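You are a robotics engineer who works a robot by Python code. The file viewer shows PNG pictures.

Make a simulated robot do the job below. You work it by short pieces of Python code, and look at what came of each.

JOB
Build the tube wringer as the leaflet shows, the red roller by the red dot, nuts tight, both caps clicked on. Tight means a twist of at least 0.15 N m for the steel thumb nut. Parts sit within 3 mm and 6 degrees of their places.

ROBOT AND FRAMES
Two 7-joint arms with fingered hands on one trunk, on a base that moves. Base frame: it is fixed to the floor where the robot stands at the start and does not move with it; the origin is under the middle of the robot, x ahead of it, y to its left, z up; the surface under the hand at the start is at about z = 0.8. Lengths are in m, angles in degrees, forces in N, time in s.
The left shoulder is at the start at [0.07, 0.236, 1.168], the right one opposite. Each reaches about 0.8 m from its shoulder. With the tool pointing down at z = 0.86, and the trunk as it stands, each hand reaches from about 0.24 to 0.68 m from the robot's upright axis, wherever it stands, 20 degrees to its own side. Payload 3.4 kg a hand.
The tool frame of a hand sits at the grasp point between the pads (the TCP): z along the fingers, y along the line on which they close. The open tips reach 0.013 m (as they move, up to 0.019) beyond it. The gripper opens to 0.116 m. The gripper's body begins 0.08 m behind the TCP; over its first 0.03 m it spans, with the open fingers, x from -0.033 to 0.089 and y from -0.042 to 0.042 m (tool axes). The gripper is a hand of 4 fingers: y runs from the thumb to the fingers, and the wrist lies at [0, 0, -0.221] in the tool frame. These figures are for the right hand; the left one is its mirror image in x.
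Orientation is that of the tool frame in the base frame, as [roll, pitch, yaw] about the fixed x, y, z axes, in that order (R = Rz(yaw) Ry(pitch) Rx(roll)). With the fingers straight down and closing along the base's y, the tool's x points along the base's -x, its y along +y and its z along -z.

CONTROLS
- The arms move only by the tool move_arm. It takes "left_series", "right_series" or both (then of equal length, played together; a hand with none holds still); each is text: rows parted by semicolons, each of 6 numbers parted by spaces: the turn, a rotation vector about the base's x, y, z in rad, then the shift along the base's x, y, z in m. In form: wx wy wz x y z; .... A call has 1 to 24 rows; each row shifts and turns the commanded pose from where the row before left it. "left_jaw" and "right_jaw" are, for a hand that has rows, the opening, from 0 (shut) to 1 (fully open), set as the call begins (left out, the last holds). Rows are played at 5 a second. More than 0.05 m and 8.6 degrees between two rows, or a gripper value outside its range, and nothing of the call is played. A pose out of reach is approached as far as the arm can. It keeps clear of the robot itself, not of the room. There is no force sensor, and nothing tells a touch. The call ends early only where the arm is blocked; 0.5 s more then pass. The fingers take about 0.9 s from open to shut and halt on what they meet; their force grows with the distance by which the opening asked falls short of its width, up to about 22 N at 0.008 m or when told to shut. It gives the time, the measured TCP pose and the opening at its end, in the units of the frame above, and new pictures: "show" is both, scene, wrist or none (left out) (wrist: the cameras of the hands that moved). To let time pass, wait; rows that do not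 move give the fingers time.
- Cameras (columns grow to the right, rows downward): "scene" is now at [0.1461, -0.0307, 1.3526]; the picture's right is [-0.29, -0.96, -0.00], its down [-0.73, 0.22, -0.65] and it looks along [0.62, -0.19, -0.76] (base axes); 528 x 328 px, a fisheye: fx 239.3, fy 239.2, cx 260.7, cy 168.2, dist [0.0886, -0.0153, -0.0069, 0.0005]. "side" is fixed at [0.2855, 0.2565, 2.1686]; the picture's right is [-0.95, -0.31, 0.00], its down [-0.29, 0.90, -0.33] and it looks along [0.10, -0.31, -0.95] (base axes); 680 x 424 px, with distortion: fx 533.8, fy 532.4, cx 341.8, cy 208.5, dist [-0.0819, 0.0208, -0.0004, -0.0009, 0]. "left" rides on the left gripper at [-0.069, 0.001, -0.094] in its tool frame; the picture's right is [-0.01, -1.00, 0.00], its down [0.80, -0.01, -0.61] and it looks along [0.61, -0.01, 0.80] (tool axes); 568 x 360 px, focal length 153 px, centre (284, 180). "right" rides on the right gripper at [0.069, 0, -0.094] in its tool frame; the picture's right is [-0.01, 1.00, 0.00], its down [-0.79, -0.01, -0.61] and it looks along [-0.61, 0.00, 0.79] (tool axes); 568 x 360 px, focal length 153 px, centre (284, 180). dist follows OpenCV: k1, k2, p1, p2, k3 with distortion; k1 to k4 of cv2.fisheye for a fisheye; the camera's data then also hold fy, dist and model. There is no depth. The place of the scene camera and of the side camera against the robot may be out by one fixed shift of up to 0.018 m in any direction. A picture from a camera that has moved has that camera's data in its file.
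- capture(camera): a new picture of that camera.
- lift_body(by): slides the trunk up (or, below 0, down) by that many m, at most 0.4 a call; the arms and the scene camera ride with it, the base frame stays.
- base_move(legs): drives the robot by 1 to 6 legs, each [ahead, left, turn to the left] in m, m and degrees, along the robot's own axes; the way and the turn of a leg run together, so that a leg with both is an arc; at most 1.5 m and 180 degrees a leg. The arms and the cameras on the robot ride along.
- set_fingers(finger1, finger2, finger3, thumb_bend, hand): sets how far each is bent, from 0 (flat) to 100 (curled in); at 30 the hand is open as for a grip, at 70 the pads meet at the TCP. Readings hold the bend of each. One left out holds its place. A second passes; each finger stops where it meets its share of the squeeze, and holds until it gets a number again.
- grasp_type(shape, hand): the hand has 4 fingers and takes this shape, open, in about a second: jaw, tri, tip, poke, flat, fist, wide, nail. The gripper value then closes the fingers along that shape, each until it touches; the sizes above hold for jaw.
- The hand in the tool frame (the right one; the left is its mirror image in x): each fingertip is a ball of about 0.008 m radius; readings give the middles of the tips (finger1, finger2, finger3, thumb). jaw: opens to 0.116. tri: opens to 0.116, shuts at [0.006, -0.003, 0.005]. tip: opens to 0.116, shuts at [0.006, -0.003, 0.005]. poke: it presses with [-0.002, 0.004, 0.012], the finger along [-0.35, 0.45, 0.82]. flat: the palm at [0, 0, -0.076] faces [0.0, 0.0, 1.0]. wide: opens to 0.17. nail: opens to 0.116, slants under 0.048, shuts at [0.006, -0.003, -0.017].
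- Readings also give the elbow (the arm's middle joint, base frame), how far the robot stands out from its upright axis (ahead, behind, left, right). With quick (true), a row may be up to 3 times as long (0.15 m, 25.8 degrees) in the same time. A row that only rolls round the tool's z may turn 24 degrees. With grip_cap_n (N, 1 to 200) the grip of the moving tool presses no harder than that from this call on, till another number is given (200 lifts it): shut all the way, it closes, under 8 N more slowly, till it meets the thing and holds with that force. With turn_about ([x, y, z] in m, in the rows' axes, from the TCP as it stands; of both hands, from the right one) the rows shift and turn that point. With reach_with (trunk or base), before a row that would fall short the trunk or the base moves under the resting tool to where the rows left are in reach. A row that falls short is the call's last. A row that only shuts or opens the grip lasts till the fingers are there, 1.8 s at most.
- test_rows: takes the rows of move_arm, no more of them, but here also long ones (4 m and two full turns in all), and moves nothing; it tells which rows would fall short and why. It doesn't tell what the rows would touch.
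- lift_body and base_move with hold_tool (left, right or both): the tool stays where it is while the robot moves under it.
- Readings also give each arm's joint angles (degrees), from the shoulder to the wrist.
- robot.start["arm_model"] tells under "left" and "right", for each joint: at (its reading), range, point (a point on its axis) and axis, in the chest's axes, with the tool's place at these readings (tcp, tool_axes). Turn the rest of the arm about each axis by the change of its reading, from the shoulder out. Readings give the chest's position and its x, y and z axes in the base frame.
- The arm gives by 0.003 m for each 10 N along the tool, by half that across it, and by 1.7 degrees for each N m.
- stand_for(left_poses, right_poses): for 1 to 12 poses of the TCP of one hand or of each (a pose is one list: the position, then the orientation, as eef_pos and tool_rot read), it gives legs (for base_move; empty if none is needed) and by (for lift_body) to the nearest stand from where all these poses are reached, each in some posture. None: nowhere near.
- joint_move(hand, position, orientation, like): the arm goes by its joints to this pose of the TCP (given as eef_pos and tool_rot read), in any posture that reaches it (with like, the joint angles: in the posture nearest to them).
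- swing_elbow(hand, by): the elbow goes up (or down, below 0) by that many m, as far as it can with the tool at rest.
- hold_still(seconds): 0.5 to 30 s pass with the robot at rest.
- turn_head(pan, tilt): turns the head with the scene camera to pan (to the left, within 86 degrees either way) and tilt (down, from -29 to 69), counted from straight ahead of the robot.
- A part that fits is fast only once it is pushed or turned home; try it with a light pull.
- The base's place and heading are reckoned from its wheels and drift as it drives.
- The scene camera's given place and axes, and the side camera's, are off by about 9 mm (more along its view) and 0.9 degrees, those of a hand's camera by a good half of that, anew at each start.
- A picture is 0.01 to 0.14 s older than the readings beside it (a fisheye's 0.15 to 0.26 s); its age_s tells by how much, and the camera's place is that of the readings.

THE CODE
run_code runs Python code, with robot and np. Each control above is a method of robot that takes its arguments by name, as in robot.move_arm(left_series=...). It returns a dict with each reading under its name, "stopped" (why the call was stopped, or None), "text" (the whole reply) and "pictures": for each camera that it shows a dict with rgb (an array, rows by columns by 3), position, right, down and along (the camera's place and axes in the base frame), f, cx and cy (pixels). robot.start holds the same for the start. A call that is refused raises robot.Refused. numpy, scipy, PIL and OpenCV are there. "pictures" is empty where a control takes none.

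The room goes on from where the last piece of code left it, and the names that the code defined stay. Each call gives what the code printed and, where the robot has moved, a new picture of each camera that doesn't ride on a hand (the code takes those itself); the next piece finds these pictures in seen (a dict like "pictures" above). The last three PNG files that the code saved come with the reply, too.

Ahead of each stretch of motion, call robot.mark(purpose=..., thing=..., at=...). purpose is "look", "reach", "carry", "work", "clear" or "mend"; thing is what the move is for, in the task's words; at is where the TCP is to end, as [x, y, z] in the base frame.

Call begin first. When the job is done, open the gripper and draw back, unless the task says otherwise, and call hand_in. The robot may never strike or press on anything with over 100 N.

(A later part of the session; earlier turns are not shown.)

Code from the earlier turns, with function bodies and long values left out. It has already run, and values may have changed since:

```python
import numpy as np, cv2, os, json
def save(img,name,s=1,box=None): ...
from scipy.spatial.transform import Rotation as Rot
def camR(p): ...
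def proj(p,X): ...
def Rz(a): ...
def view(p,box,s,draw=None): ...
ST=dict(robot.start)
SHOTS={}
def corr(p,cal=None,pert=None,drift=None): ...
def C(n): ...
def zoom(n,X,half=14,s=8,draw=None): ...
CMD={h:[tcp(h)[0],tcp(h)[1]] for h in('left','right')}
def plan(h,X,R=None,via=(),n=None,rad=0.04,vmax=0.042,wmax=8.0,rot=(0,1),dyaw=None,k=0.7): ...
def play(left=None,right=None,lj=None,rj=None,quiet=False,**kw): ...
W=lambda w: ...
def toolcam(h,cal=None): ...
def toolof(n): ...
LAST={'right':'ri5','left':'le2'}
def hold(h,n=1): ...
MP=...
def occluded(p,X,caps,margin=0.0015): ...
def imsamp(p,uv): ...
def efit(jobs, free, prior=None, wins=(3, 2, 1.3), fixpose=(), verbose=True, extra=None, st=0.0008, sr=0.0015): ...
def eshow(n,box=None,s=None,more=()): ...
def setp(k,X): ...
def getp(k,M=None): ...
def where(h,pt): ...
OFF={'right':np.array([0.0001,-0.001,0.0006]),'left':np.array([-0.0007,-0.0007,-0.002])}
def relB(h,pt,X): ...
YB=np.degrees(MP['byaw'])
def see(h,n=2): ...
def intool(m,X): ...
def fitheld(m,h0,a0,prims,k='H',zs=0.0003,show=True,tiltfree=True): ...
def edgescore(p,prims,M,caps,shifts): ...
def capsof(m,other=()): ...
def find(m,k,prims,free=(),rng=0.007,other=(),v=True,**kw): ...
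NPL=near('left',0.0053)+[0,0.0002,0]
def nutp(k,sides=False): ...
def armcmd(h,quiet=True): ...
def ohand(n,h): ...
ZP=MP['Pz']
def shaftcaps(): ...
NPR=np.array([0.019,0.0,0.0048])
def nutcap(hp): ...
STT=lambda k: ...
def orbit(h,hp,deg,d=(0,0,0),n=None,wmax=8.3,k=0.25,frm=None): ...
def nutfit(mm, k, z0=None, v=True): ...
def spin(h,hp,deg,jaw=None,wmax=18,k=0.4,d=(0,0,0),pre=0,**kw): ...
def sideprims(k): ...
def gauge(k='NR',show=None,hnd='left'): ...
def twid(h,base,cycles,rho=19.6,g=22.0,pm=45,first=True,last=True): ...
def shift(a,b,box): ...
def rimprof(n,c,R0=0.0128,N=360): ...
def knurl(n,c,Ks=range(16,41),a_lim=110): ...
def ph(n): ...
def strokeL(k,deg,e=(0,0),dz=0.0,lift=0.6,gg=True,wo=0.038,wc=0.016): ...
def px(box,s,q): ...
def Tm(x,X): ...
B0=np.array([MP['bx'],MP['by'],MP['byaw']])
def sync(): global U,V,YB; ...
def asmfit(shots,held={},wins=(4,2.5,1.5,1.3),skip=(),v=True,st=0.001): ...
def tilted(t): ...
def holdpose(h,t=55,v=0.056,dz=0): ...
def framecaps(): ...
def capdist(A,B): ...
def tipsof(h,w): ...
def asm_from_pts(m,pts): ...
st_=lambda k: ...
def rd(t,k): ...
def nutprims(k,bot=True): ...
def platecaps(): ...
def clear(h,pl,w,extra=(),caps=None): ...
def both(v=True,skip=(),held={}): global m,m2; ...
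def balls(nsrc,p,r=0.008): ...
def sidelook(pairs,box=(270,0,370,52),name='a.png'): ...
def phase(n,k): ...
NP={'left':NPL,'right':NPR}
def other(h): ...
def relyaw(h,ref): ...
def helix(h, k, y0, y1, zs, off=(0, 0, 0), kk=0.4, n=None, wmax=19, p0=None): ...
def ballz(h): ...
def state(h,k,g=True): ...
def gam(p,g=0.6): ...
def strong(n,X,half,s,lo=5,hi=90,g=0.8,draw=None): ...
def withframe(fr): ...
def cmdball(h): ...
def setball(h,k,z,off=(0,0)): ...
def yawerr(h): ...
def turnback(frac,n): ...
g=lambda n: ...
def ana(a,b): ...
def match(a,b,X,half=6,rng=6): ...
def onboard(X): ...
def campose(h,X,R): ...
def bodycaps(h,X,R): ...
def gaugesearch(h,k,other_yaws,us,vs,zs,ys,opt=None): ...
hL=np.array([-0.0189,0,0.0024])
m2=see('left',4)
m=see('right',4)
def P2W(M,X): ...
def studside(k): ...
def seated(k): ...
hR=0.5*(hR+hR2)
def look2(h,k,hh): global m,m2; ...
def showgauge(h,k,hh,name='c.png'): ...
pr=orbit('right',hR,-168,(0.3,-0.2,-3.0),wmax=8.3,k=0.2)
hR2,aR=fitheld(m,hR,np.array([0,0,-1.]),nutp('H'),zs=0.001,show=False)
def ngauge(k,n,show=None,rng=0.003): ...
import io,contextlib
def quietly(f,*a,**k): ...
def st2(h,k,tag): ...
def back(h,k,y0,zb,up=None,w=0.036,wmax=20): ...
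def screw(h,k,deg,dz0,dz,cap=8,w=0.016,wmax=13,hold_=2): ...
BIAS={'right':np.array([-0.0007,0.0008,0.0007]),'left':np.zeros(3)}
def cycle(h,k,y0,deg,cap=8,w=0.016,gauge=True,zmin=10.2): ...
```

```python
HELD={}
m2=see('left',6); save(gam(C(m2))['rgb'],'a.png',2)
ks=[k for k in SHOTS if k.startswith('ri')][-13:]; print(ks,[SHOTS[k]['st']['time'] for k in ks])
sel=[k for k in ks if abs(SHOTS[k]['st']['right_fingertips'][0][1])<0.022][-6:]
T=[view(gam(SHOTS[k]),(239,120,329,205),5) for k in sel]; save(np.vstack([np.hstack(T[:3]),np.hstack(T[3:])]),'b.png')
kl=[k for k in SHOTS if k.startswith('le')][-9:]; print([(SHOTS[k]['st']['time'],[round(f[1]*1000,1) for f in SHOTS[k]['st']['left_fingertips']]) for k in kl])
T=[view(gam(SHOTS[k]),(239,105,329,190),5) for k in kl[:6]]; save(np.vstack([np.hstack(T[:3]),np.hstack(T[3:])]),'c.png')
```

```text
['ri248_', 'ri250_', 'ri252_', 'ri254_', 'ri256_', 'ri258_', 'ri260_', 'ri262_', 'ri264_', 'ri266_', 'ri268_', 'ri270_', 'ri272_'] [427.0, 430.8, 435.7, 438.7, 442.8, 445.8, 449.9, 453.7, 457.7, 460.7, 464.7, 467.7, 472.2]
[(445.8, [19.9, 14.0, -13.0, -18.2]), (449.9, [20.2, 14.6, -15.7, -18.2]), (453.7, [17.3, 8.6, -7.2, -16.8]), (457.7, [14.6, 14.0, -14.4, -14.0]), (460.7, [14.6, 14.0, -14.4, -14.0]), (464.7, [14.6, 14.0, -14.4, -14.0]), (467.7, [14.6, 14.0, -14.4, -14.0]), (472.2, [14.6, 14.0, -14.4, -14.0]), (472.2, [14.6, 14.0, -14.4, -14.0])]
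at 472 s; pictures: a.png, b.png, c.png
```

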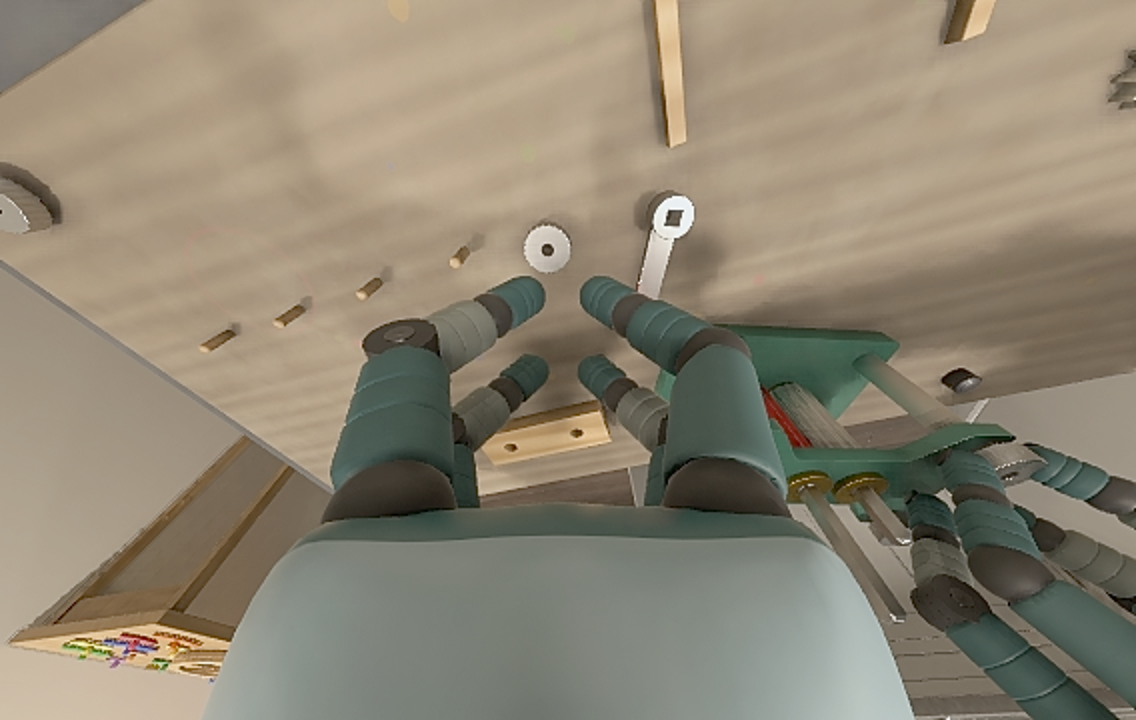

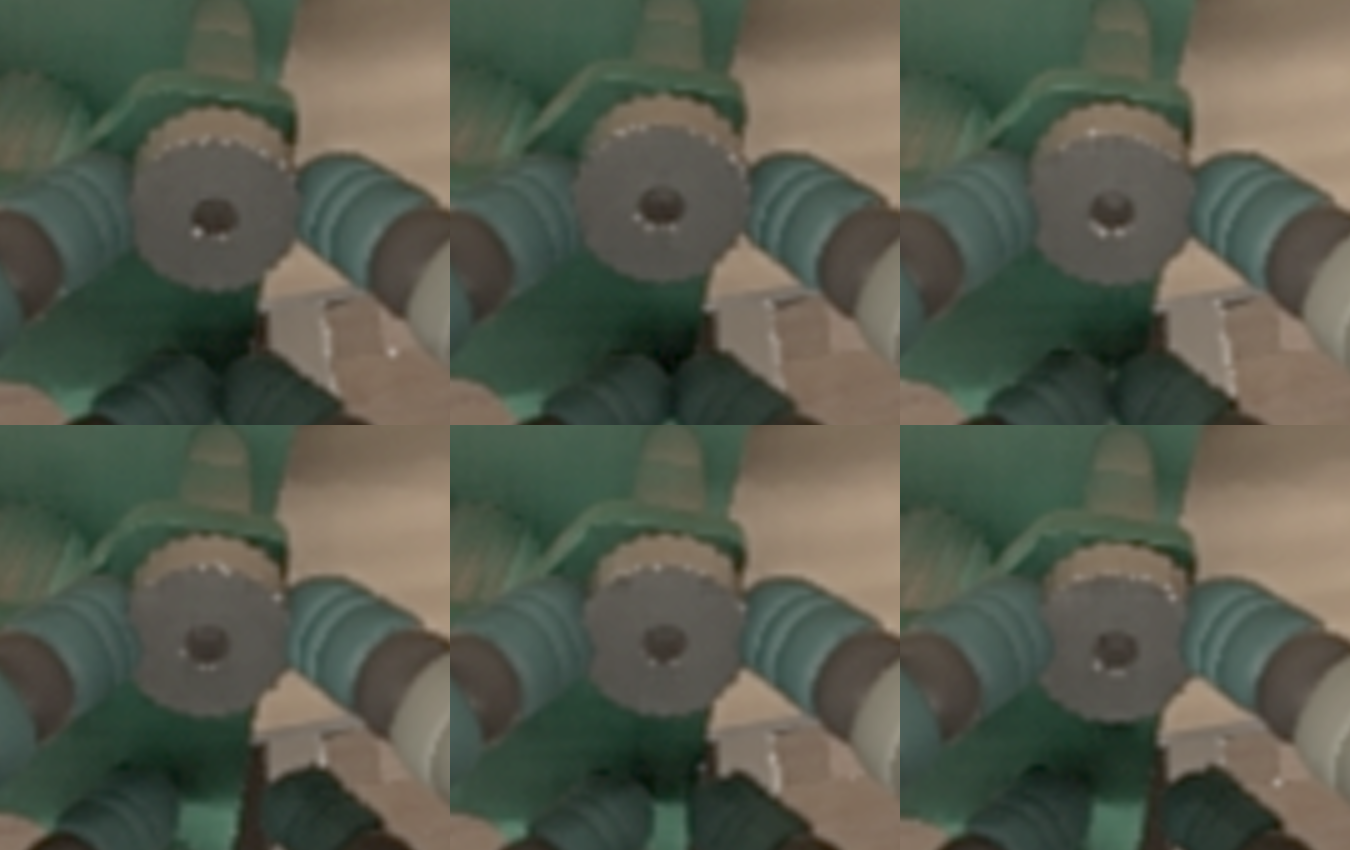

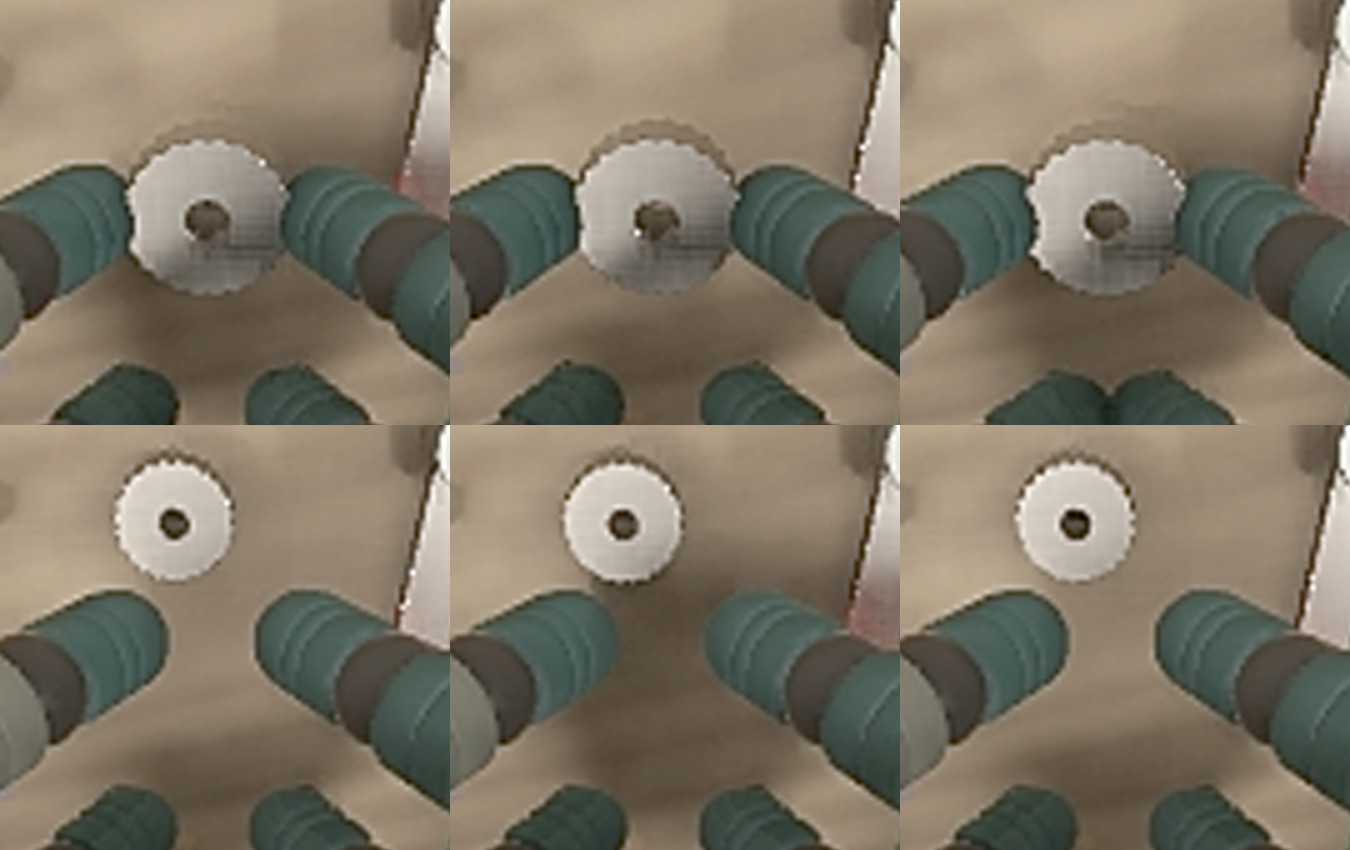

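```python
for k in [k for k in SHOTS if k.startswith('ri') and SHOTS[k]['st']['time']>420]:
    s=SHOTS[k]['st']; F=np.array(s['right_fingertips'])[[0,3]]; p0=corr(SHOTS[k]); q=toolcam('right'); R=camR(p0)@camR(q).T; t0=p0['position']-R@q['position']
    setp('H',toolof(k)[0]+toolof(k)[1]@np.array([0.019,0,0.002])); MP.update(Htx=0,Hty=0); quietly(find,k,'H',nutp('H'),free=['Hz'],prior=dict(Hz=0.004),rng=0.004)
    print(k,s['time'],'ball by reading %.1f cam-data %.1f fit %.1f'%(tuple((z-ZP-F[:,2].mean())*1000 for z in(s['right_eef_pos'][2],t0[2],toolof(k)[0][2]))),'y %.1f'%(abs(F[:,1]).mean()*1000),'tipz',F[:,2]*1000,'nut in tool',(intool(k,getp('H'))*1000).round(1))
print('cmd ball',cmdball('right'),(armcmd('right')-CMD['right'][0])*1000)
B=balls(m,C(m2)); save(zoom(gam(C(m2)),STT('FR'),50,11,draw=[(B[0],(255,0,0)),(B[3],(255,255,0))]),'a.png')
```

```text
ri246_ 421.7 ball by reading 16.2 cam-data 17.4 fit 16.6 y 18.8 tipz [4.9 4.8] nut in tool [18.7 -0.   2.1]
ri248_ 427.0 ball by reading 13.8 cam-data 15.2 fit 14.8 y 18.7 tipz [4.5 4.5] nut in tool [17.4 -0.9  4.2]
ri250_ 430.8 ball by reading 11.6 cam-data 11.8 fit 11.8 y 25.8 tipz [4.4 3.7] nut in tool [18.6  1.   0.5]
ri252_ 435.7 ball by reading 11.1 cam-data 11.5 fit 11.9 y 18.3 tipz [4.2 4.1] nut in tool [17.2 -0.6  1.8]
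ri254_ 438.7 ball by reading 13.7 cam-data 12.7 fit 12.9 y 26.1 tipz [4.  4.6] nut in tool [19.4  2.   1.3]
ri256_ 442.8 ball by reading 11.3 cam-data 10.5 fit 11.0 y 18.0 tipz [3.6 4. ] nut in tool [20.1 -0.9  0.3]
ri258_ 445.8 ball by reading 12.4 cam-data 12.0 fit 12.3 y 26.0 tipz [3.7 5.8] nut in tool [19.6  1.2  2.2]
ri260_ 449.9 ball by reading 10.9 cam-data 11.6 fit 11.6 y 17.8 tipz [5.1 5.1] nut in tool [17.6 -1.   2.9]
ri262_ 453.7 ball by reading 12.4 cam-data 12.1 fit 12.2 y 26.3 tipz [3.7 4.6] nut in tool [18.  -0.7  1.6]
ri264_ 457.7 ball by reading 9.8 cam-data 11.1 fit 10.1 y 16.8 tipz [4.9 4.8] nut in tool [17.4 -1.6  1.3]
ri266_ 460.7 ball by reading 10.3 cam-data 10.7 fit 11.4 y 25.8 tipz [4.4 4.4] nut in tool [19.6  0.6  1.2]
ri268_ 464.7 ball by reading 11.2 cam-data 11.4 fit 10.6 y 16.7 tipz [3.6 4.3] nut in tool [17.3 -0.5  1.8]
ri270_ 467.7 ball by reading 11.5 cam-data 10.0 fit 11.0 y 25.6 tipz [4.1 4.7] nut in tool [19.1  0.7  1.4]
ri272_ 472.2 ball by reading 10.3 cam-data 10.8 fit 10.2 y 15.6 tipz [3.6 5.3] nut in tool [15.5 -0.6  2.6]
cmd ball 7.674643563561956 [-0.7139 -0.5098  2.1966]
at 472 s; pictures: scene, side, a.png
```

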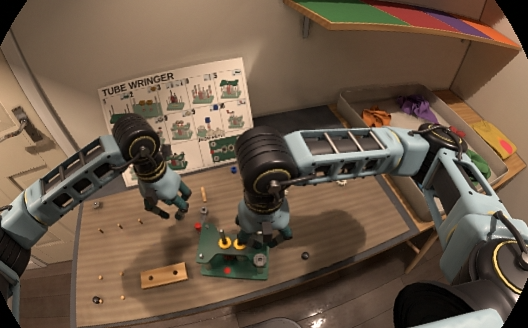

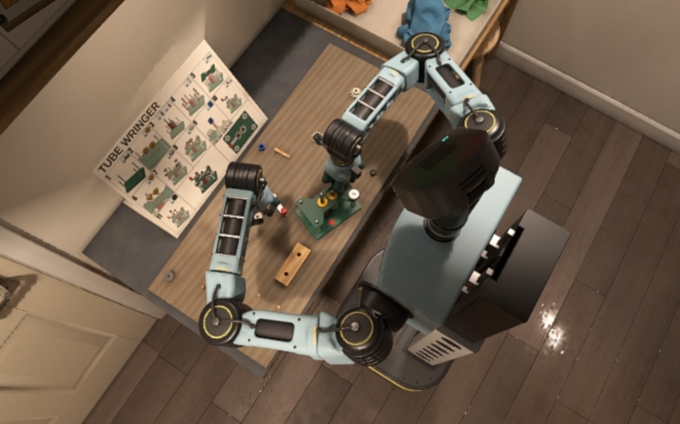

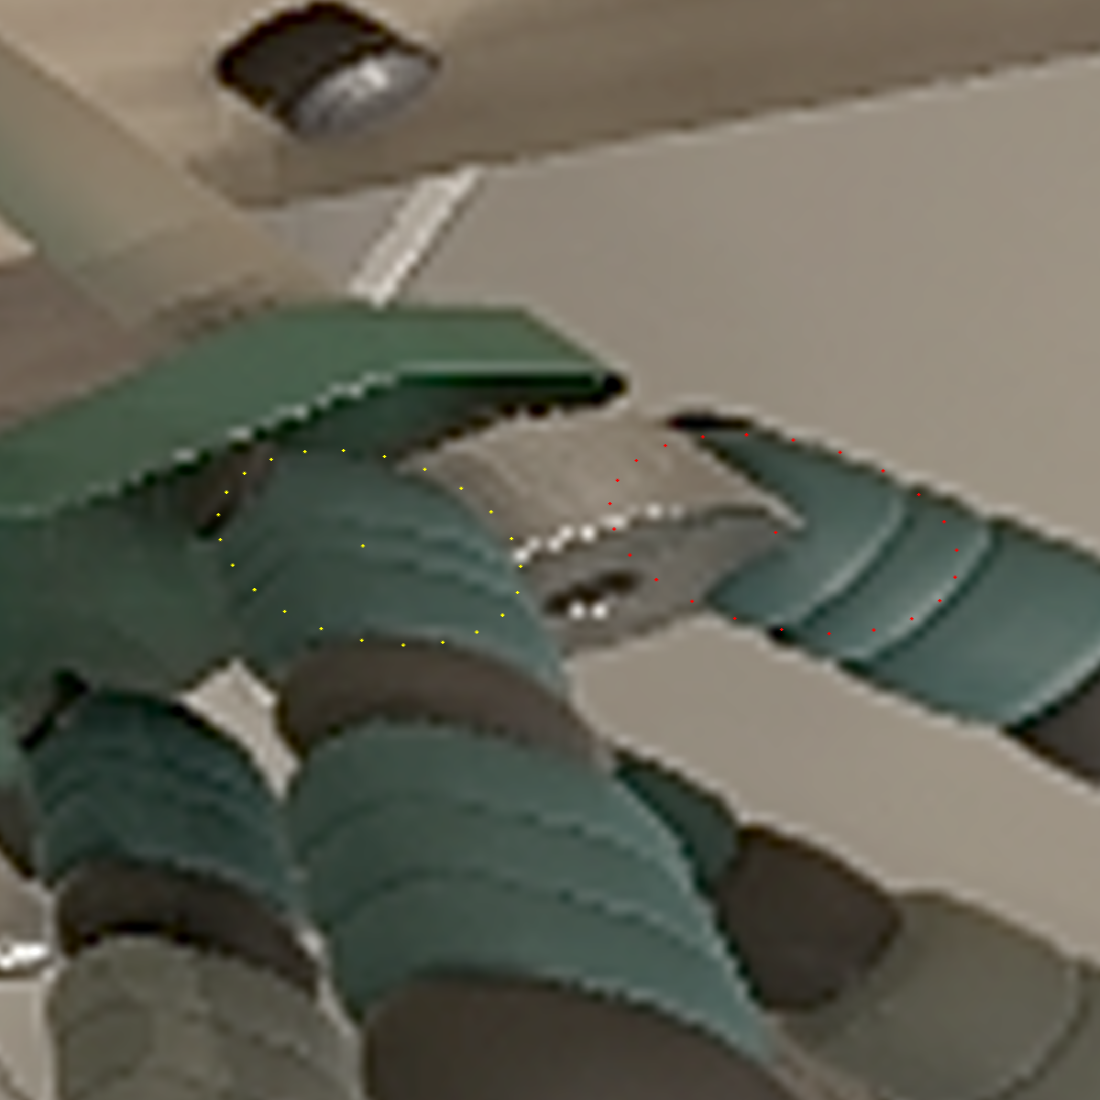

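```python
CMD['right'][0]=CMD['right'][0]+[-0.0005,-0.0004,0.0020]; BIAS['right']=np.array([-0.0005,0.0002,0.0004])
def cycle(h,k,y0,deg,cap=8,w=0.016,gauge=True,zmin=10.0):
    nt=MP['nt']*1000; zb=max(zmin,nt-4.8)
    back(h,k,y0,zb-BIAS[h][2]*1000); e,b,fr0,_=st2(h,k,' open ')
    if np.abs(e[:2]).max()>4 or b>nt-0.5: print('ABORT'); return False
    r=screw(h,k,deg,np.clip(0.8*(zb-b),-1.5,0.7),-deg/360 if zb>zmin+0.4 else 0,cap=cap,w=w); e,b,fr,y=st2(h,k,' shut ')
    if gauge: ngauge(k,LAST[other(h)],'c.png',rng=0.0012); print('   advance %.2f'%(nt-MP['nt']*1000))
    return (not r['stopped']) and b<MP['nt']*1000-0.3 and np.abs(e[:2]).max()<3.5 and np.abs(fr-fr0).max()<2.5
for i in range(2):
    if not cycle('right','FR',358,168,cap=7,w=0.017): break
save(view(gam(SHOTS[m]),(239,120,329,205),10),'b.png')
```

```text
open  t=475 rel [-0.5 -1.1] ball 10.7 off z 1.2 y [ 25.9  26.1 -26.2 -26.1] frame [ -9.1  24.2 -20.2] yawerr 0.01
 shut  t=480 rel [ 0.1 -0.7] ball 9.1 off z -0.1 y [ 17.7  14.8 -13.8 -17. ] frame [ -8.7  24.  -20.1] yawerr 0.39
GAUGE top 13.13 [15, 13]
   advance 0.65
 open  t=486 rel [ 0.6 -1.4] ball 10.1 off z 0.5 y [ 26.1  25.8 -26.4 -25.6] frame [ -8.3  24.  -20.3] yawerr -0.27
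 shut  t=491 rel [0.3 0.6] ball 10.1 off z 0.2 y [ 16.8  16.3 -14.9 -16.9] frame [ -9.5  23.5 -20.2] yawerr 0.16
GAUGE top 12.78 [15, 12]
   advance 0.35
at 491 s; pictures: scene, side, c.png, b.png
```

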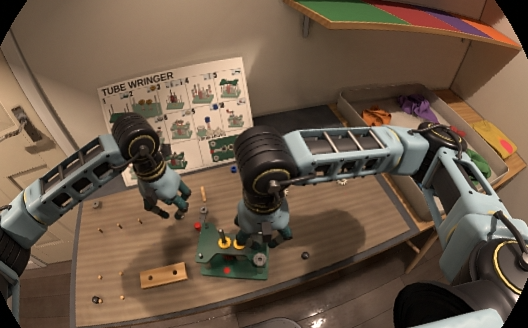

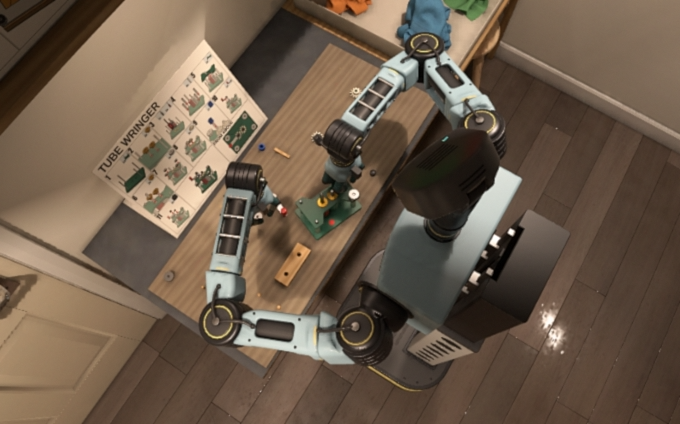

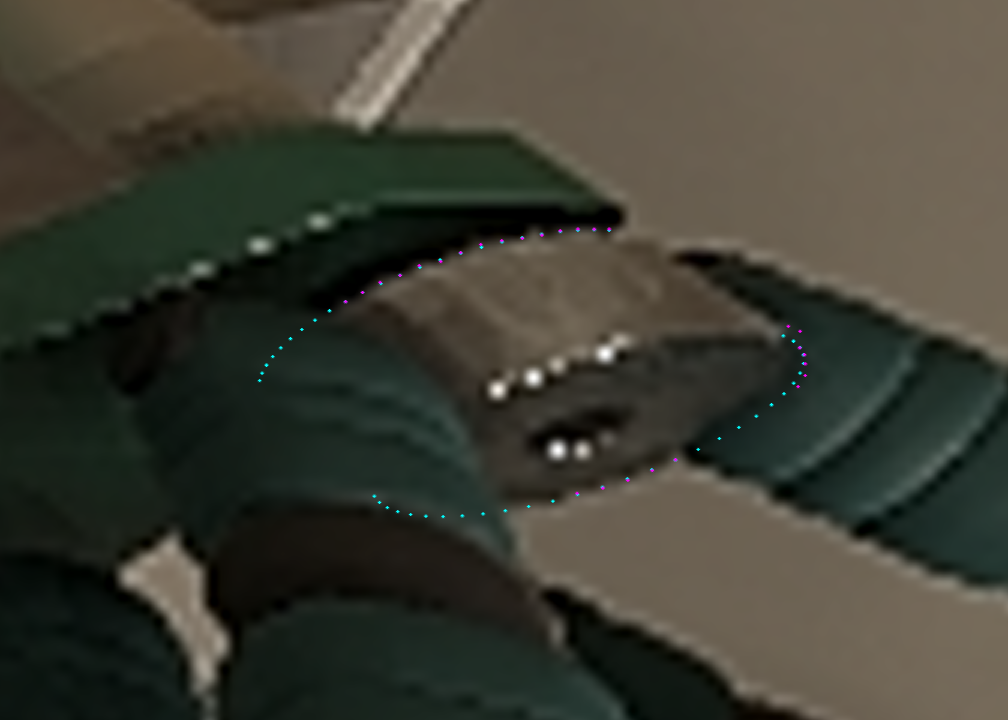

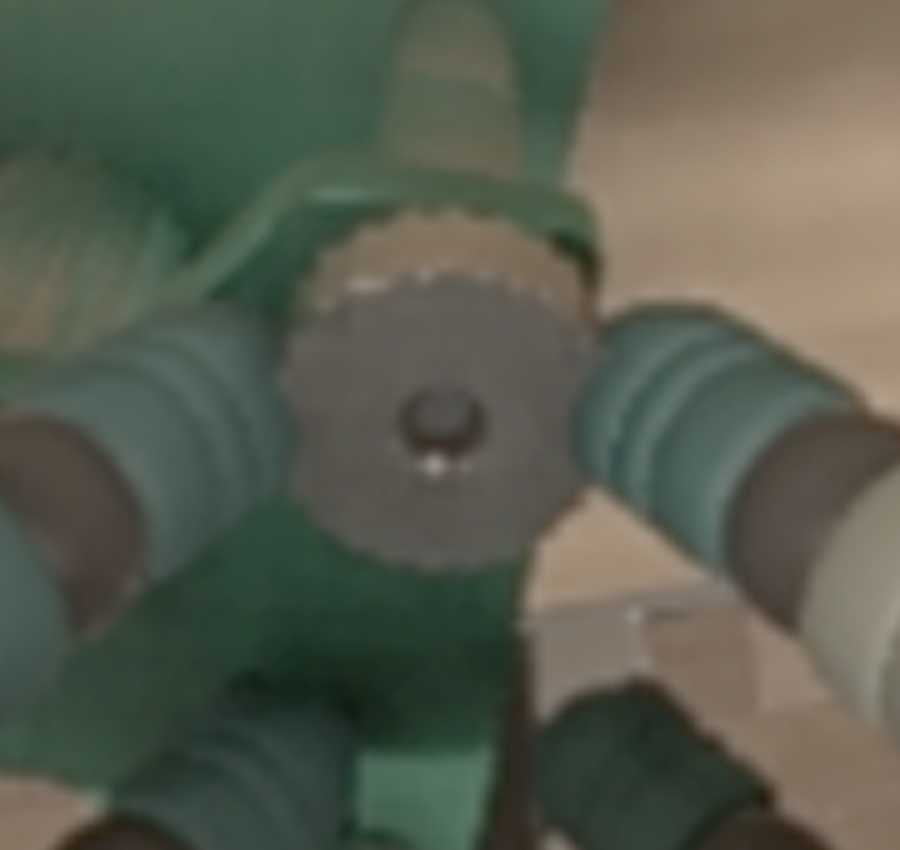

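```python
def kphase(n,c,show=False,caps=()):
    # c: centre of the top face (roughly). Fits the outline: far top rim and near lower rim; returns flute phase (deg mod 15, world), amplitude, error
    p=C(n); cam=p['position']; az=np.arctan2(*(c-cam)[1::-1]); rr=np.linspace(-0.0016,0.0016,41); oc=capsof(n,caps); rows=[]
    for part,(a0,a1,dz) in enumerate(((-80,80,0),(115,245,0.0087))):
        a=az+np.radians(np.arange(a0,a1,1.0)); cc=c-[0,0,dz]; R0=0.0126
        X=cc+np.stack([np.outer(np.cos(a),R0+rr),np.outer(np.sin(a),R0+rr),np.zeros((len(a),41))],-1)
        uv=proj(p,X.reshape(-1,3)).reshape(len(a),41,2); v=imsamp(p,uv); ok=~occluded(p,X[:,20],oc,0.0005)
        from scipy.ndimage import gaussian_filter1d as gf
        inn=gf(v[:,:6].mean(1),4,axis=0,mode='nearest'); out=gf(v[:,-6:].mean(1),4,axis=0,mode='nearest'); dv=inn-out; w=(dv**2).sum(1)
        f=(((v[:,5:36]-out[:,None])*dv[:,None]).sum(2)/(w[:,None]+1e-6)).mean(1)*2.4; f=np.clip(f,0,2.4)
        wt=np.minimum(np.sqrt(w)/35,1)**2*ok
        if wt.sum()<10: continue
        f=f-gf(f*wt,7,mode='nearest')/(gf(wt,7,mode='nearest')+1e-6); rows.append((a,f,wt))
    out=[]
    for sel in ([0],[1],[0,1]):
        if max(sel)>=len(rows): continue
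        a,f,wt=[np.concatenate([rows[i][j] for i in sel]) for j in range(3)]; z=(wt*f*np.exp(1j*24*a)).sum()/wt.sum()*2
        out.append((round(float(np.degrees(np.angle(z))/24%15),1),round(float(abs(z)),2),int(wt.sum())))
    return out
def nutcentre(n,k):
    setp('H',np.r_[STT(k)[:2],ZP+MP['nt']]); MP.update(Htx=0,Hty=0); quietly(find,n,'H',nutp('H'),rng=0.003); return getp('H')
nt_=MP['nt']
for k,z in(('ri248_',16.3),('ri250_',16.3),('ri252_',15.85),('ri254_',15.85),('ri256_',15.4),('ri258_',15.4),('ri260_',14.95),('ri262_',14.95),('ri264_',14.5),('ri266_',14.5),('ri268_',14.1),('ri270_',14.1),('ri272_',13.7)):
    MP['nt']=z/1000; print(k,kphase(k,nutcentre(k,'FR')))
ks=[k for k in SHOTS if k.startswith('ri')][-4:]
for k,z in zip(ks,(13.7,13.2,13.2,12.8)): MP['nt']=z/1000; print(k,kphase(k,nutcentre(k,'FR')))
MP['nt']=nt_
```

```text
ri248_ [(9.5, 0.15, 121), (9.3, 0.09, 124), (9.5, 0.12, 246)]
ri250_ [(10.6, 0.12, 160), (9.3, 0.14, 121), (10.0, 0.13, 281)]
ri252_ [(7.1, 0.17, 121), (3.1, 0.15, 122), (5.2, 0.11, 243)]
ri254_ [(4.9, 0.11, 160), (5.4, 0.16, 121), (5.2, 0.13, 281)]
ri256_ [(5.2, 0.14, 99), (3.4, 0.18, 122), (4.1, 0.15, 222)]
ri258_ [(3.8, 0.13, 160), (4.1, 0.15, 122), (4.0, 0.13, 282)]
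ri260_ [(2.2, 0.03, 112), (0.1, 0.16, 125), (0.4, 0.09, 237)]
ri262_ [(0.3, 0.14, 160), (14.8, 0.12, 122), (0.1, 0.13, 282)]
ri264_ [(11.9, 0.05, 114), (14.1, 0.14, 116), (13.5, 0.09, 231)]
ri266_ [(13.3, 0.13, 160), (12.8, 0.11, 108), (13.1, 0.12, 268)]
ri268_ [(4.6, 0.13, 115), (3.6, 0.19, 124), (3.9, 0.16, 240)]
ri270_ [(4.0, 0.14, 160), (4.7, 0.15, 117), (4.3, 0.14, 277)]
ri272_ [(15.0, 0.03, 117), (14.1, 0.16, 109), (14.3, 0.09, 227)]
ri275_ [(13.6, 0.1, 160), (13.6, 0.13, 114), (13.6, 0.12, 274)]
ri277_ [(13.1, 0.07, 111), (13.7, 0.12, 123), (13.5, 0.1, 235)]
ri279_ [(14.6, 0.12, 160), (13.9, 0.11, 88), (14.4, 0.12, 248)]
ri281_ [(2.8, 0.09, 104), (1.6, 0.17, 122), (2.0, 0.13, 227)]
at 491 s; pictures: none, as the robot has not moved
```

```python
def kp(h,k):
    n=LAST[h]; c=nutcentre(n,k); r=kphase(n,c); print('   phase rel frame %.1f'%((r[-1][0]-YB)%15),r,'nut in tool',(intool(n,c)*1000).round(1)); return (r[-1][0]-YB)%15
back('right','FR',358,9.2); e,b,fr,_=st2('right','FR',' open '); kp('right','FR')
c,R=CMD['right']; c1=c-np.r_[0.7*(where('right',NPR)-STT('FR'))[:2],0]+[0,0,np.clip(9.5-b,-1.5,0.5)/1000]
quietly(play,right=plan('right',c1,n=1)*2+orbit('right',NPR,-37.5,frm=(c1,R)),rj=W(0.012),grip_cap_n=13,quiet=True)
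e,b,fr,y=st2('right','FR',' turn '); kp('right','FR')
save(view(gam(SHOTS[m]),(239,120,329,205),10),'b.png')
```

```text
open  t=494 rel [ 0.1 -0.5] ball 11.4 off z 2.3 y [ 25.7  25.8 -26.2 -26. ] frame [ -8.9  23.7 -20.4] yawerr 0.13
   phase rel frame 4.0 [(14.3, 0.11, 160), (14.2, 0.15, 98), (14.2, 0.12, 258)] nut in tool [18.8  0.1  3.5]
 turn  t=496 rel [ 0.8 -0.6] ball 11.0 off z 2.2 y [ 15.2   8.7  -8.1 -15.1] frame [ -8.3  23.4 -20.4] yawerr 0.12
   phase rel frame 13.7 [(9.1, 0.19, 46), (8.5, 0.09, 68), (8.9, 0.13, 114)] nut in tool [19.4 -0.4  2.1]
at 497 s; pictures: scene, side, b.png
```

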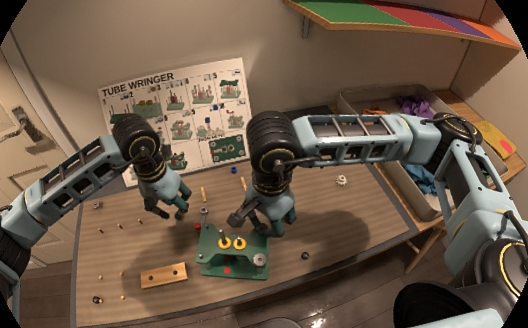

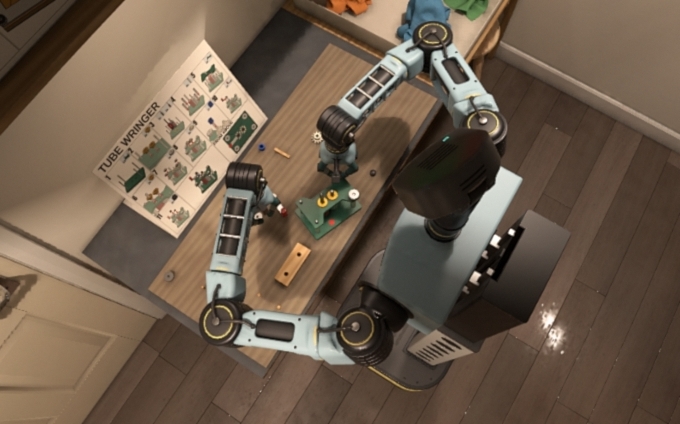

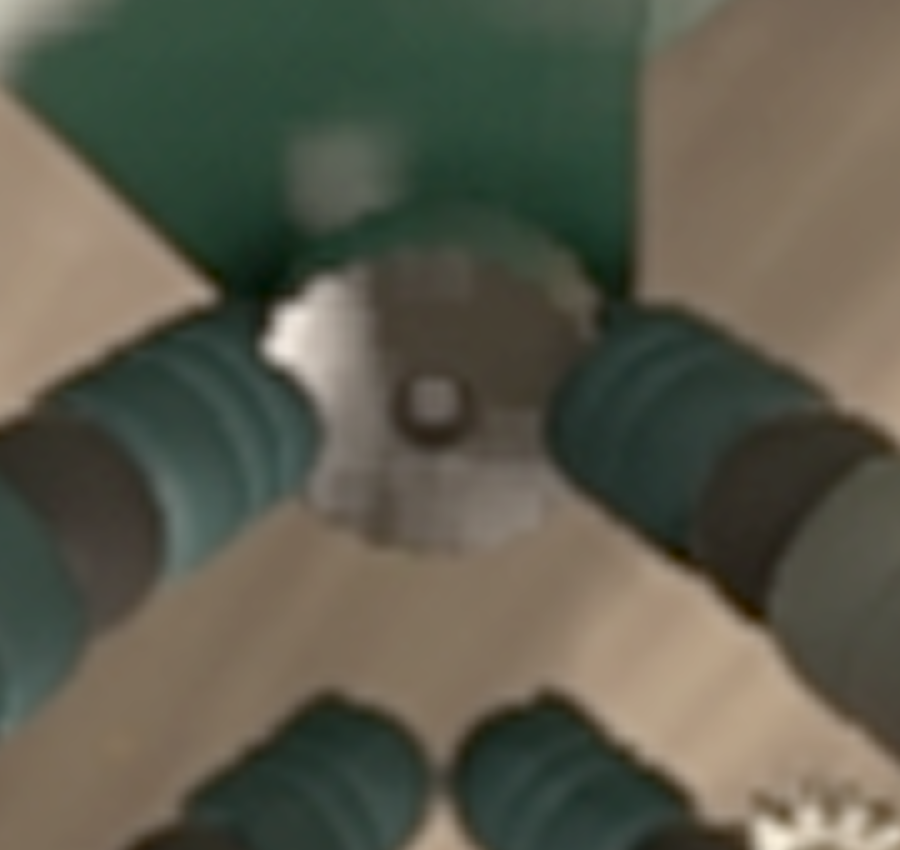

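```python
P=[]
p_=13.7
for i in range(3):
    e=where('right',NPR)-STT('FR'); d=-0.5*(Rz(-YB)@e)*1000
    r=quietly(play,right=orbit('right',NPR,-37.5,(d[0],d[1],-1.5 if i==0 else 0)),quiet=True)
    e,b,fr,y=st2('right','FR',' turn '); p1=kp('right','FR'); P.append(m); dp=(p_-p1)%15; p_=p1; print('   moved (mod 15) %.1f'%dp,r['stopped'])
    if r['stopped'] or b>13.5 or abs(dp-7.5)>4: break
ngauge('FR',m2,'c.png',rng=0.0012)
save(np.hstack([view(gam(SHOTS[k]),(239,120,329,205),5) for k in P]),'b.png')
```

```text
turn  t=500 rel [-0.1  2.2] ball 10.6 off z 4.7 y [ 16.9  10.9 -12.3 -14.4] frame [ -8.9  23.1 -21. ] yawerr 0.12
   phase rel frame 10.4 [(5.2, 0.13, 101), (4.3, 0.1, 43), (5.0, 0.12, 145)] nut in tool [17.2  0.3  2.9]
   moved (mod 15) 3.3 None
GAUGE top 12.32 [16, 12]
at 500 s; pictures: scene, side, c.png, b.png
```

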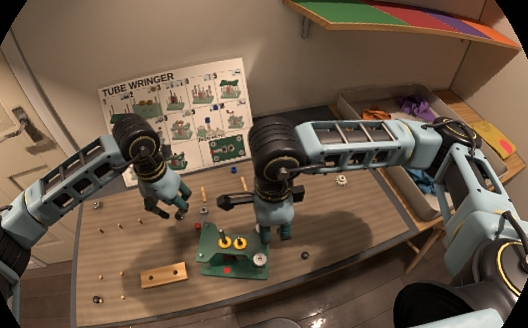

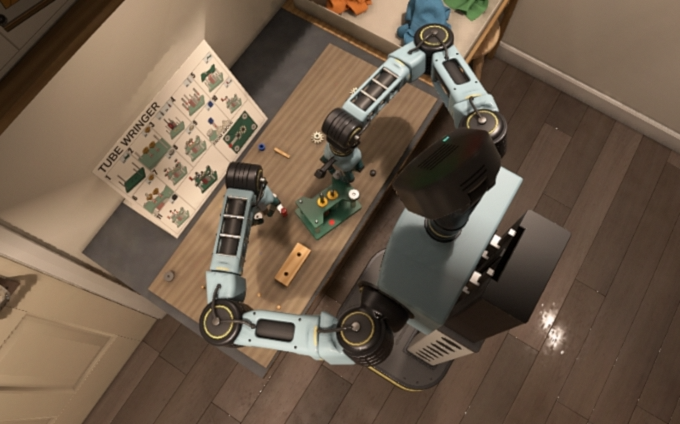

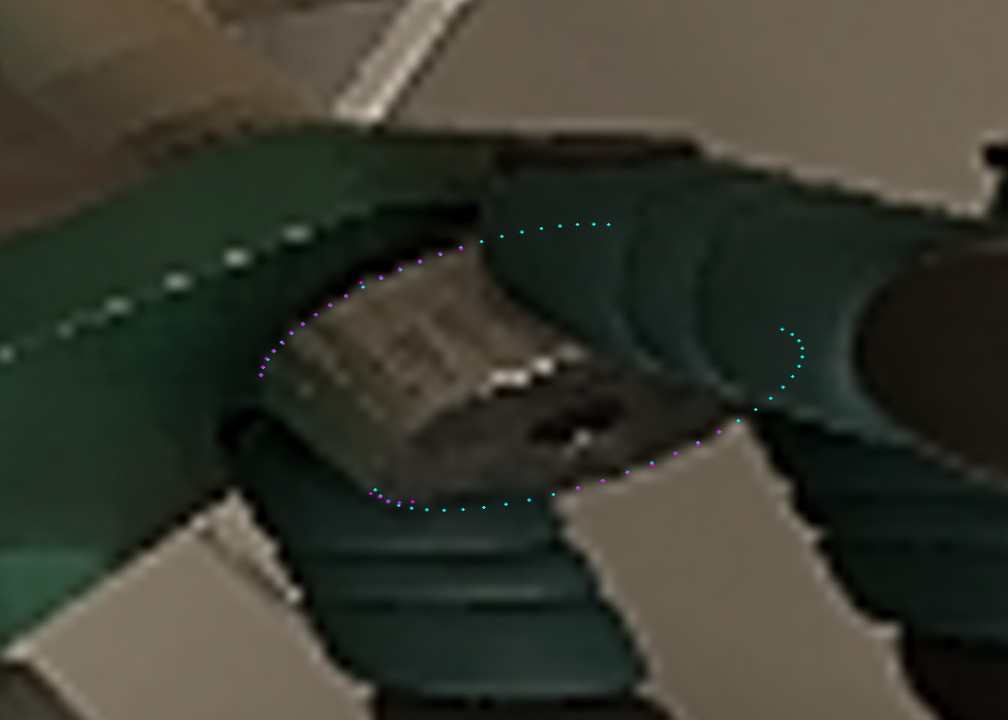

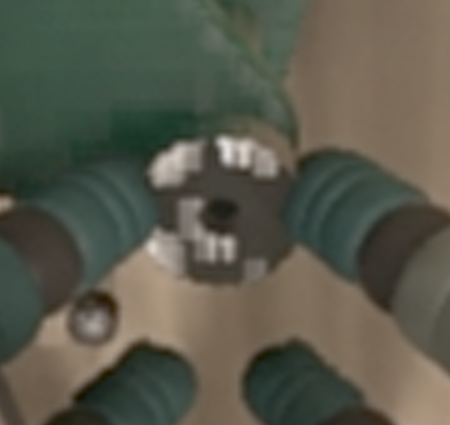

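```python
def tstep(h,k,deg,dz=0,g=0.6):
    global p_
    e=where(h,NP[h])-STT(k); d=-g*(Rz(-YB)@e)*1000
    r=quietly(play,**{h:orbit(h,NP[h],-deg,(d[0],d[1],dz))},quiet=True)
    e,b,fr,y=st2(h,k,' turn '); p1=kp(h,k); dp=(p_-p1+2)%15-2; p_=p1; print('   moved (mod 15) %.1f'%dp,r['stopped']); return r,b,dp
r,b,dp=tstep('right','FR',37.5)
ngauge('FR',m2,'c.png',rng=0.0012)
save(view(gam(SHOTS[m]),(239,120,329,205),10),'b.png')
```

```text
turn  t=502 rel [ 1.  -0.1] ball 9.9 off z 3.6 y [ 15.3   9.1  -8.7 -14.4] frame [ -8.9  23.3 -20.6] yawerr 0.15
   phase rel frame 1.0 [(11.2, 0.14, 106), (10.6, 0.1, 66), (11.0, 0.12, 172)] nut in tool [18.4 -0.4  2.4]
   moved (mod 15) 9.4 None
GAUGE top 12.32 [23, 11]
at 502 s; pictures: scene, side, c.png, b.png
```

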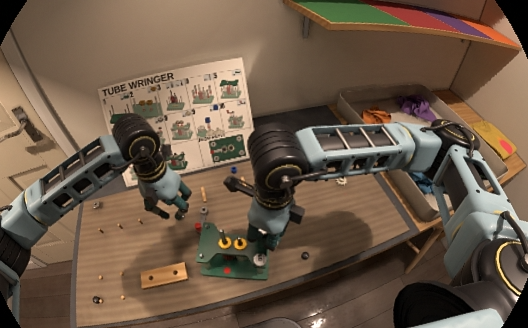

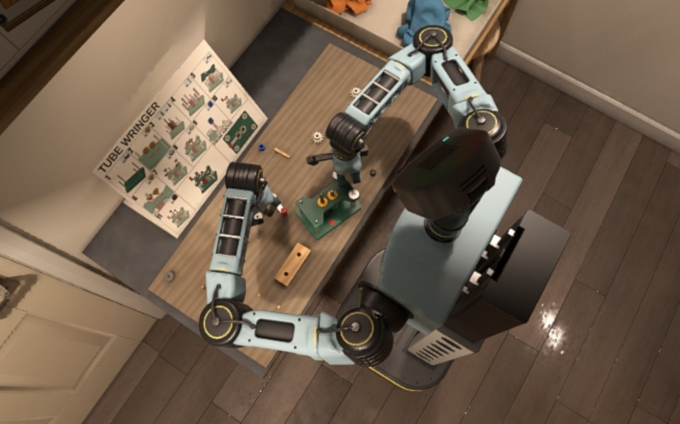

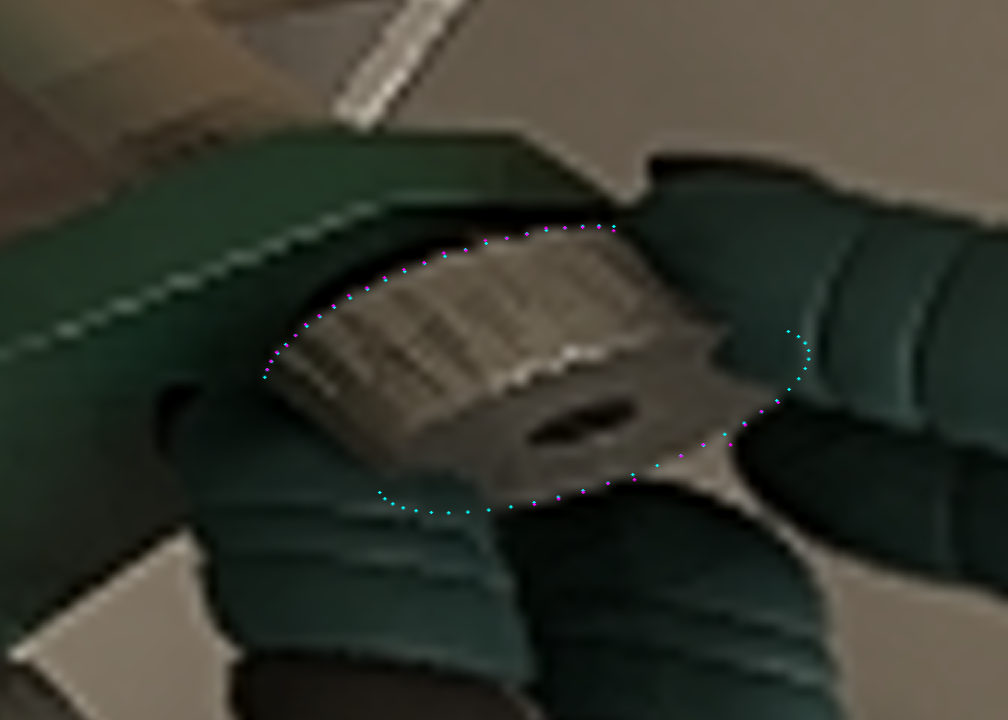

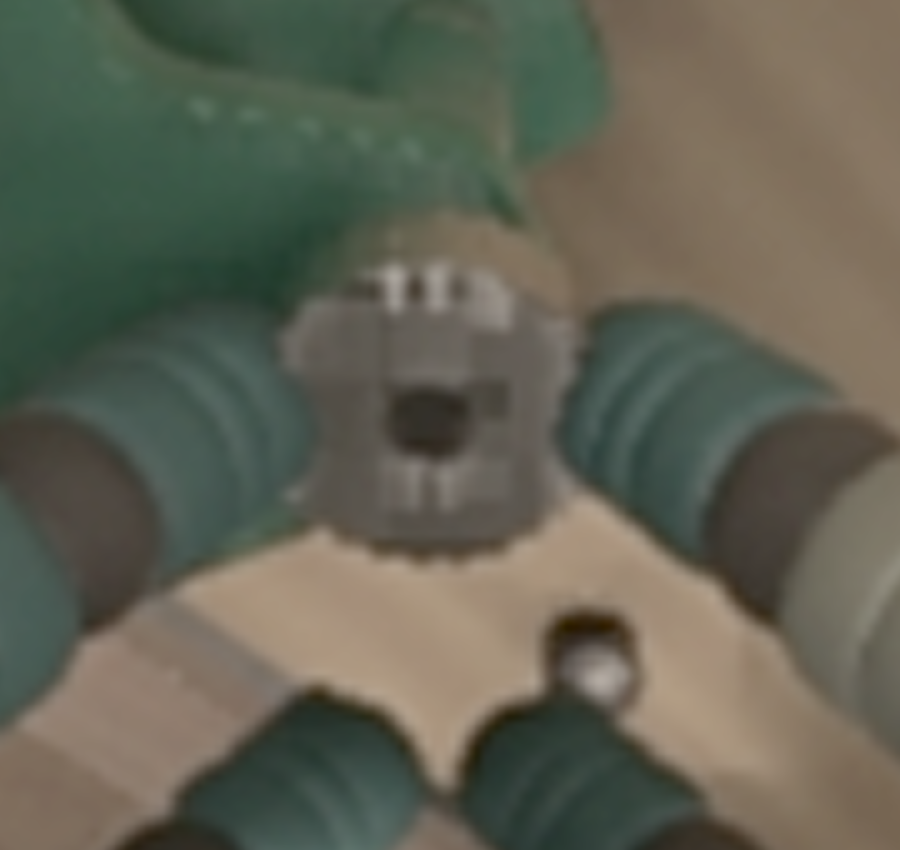

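```python
r,b,dp=tstep('right','FR',52.5)
ngauge('FR',m2,'c.png',rng=0.0012)
save(view(gam(SHOTS[m]),(239,120,329,205),10),'b.png')
```

```text
turn  t=504 rel [-4.9 -1.4] ball 9.4 off z 2.6 y [ 13.9   7.8  -8.9 -13.9] frame [ -8.6  23.4 -19.7] yawerr -0.15
   phase rel frame 12.7 [(7.8, 0.3, 40), (9.9, 0.07, 122), (8.6, 0.12, 162)] nut in tool [24.  -0.9  1.3]
   moved (mod 15) 3.3 None
GAUGE top 12.28 [19, 9]
at 505 s; pictures: scene, side, c.png, b.png
```

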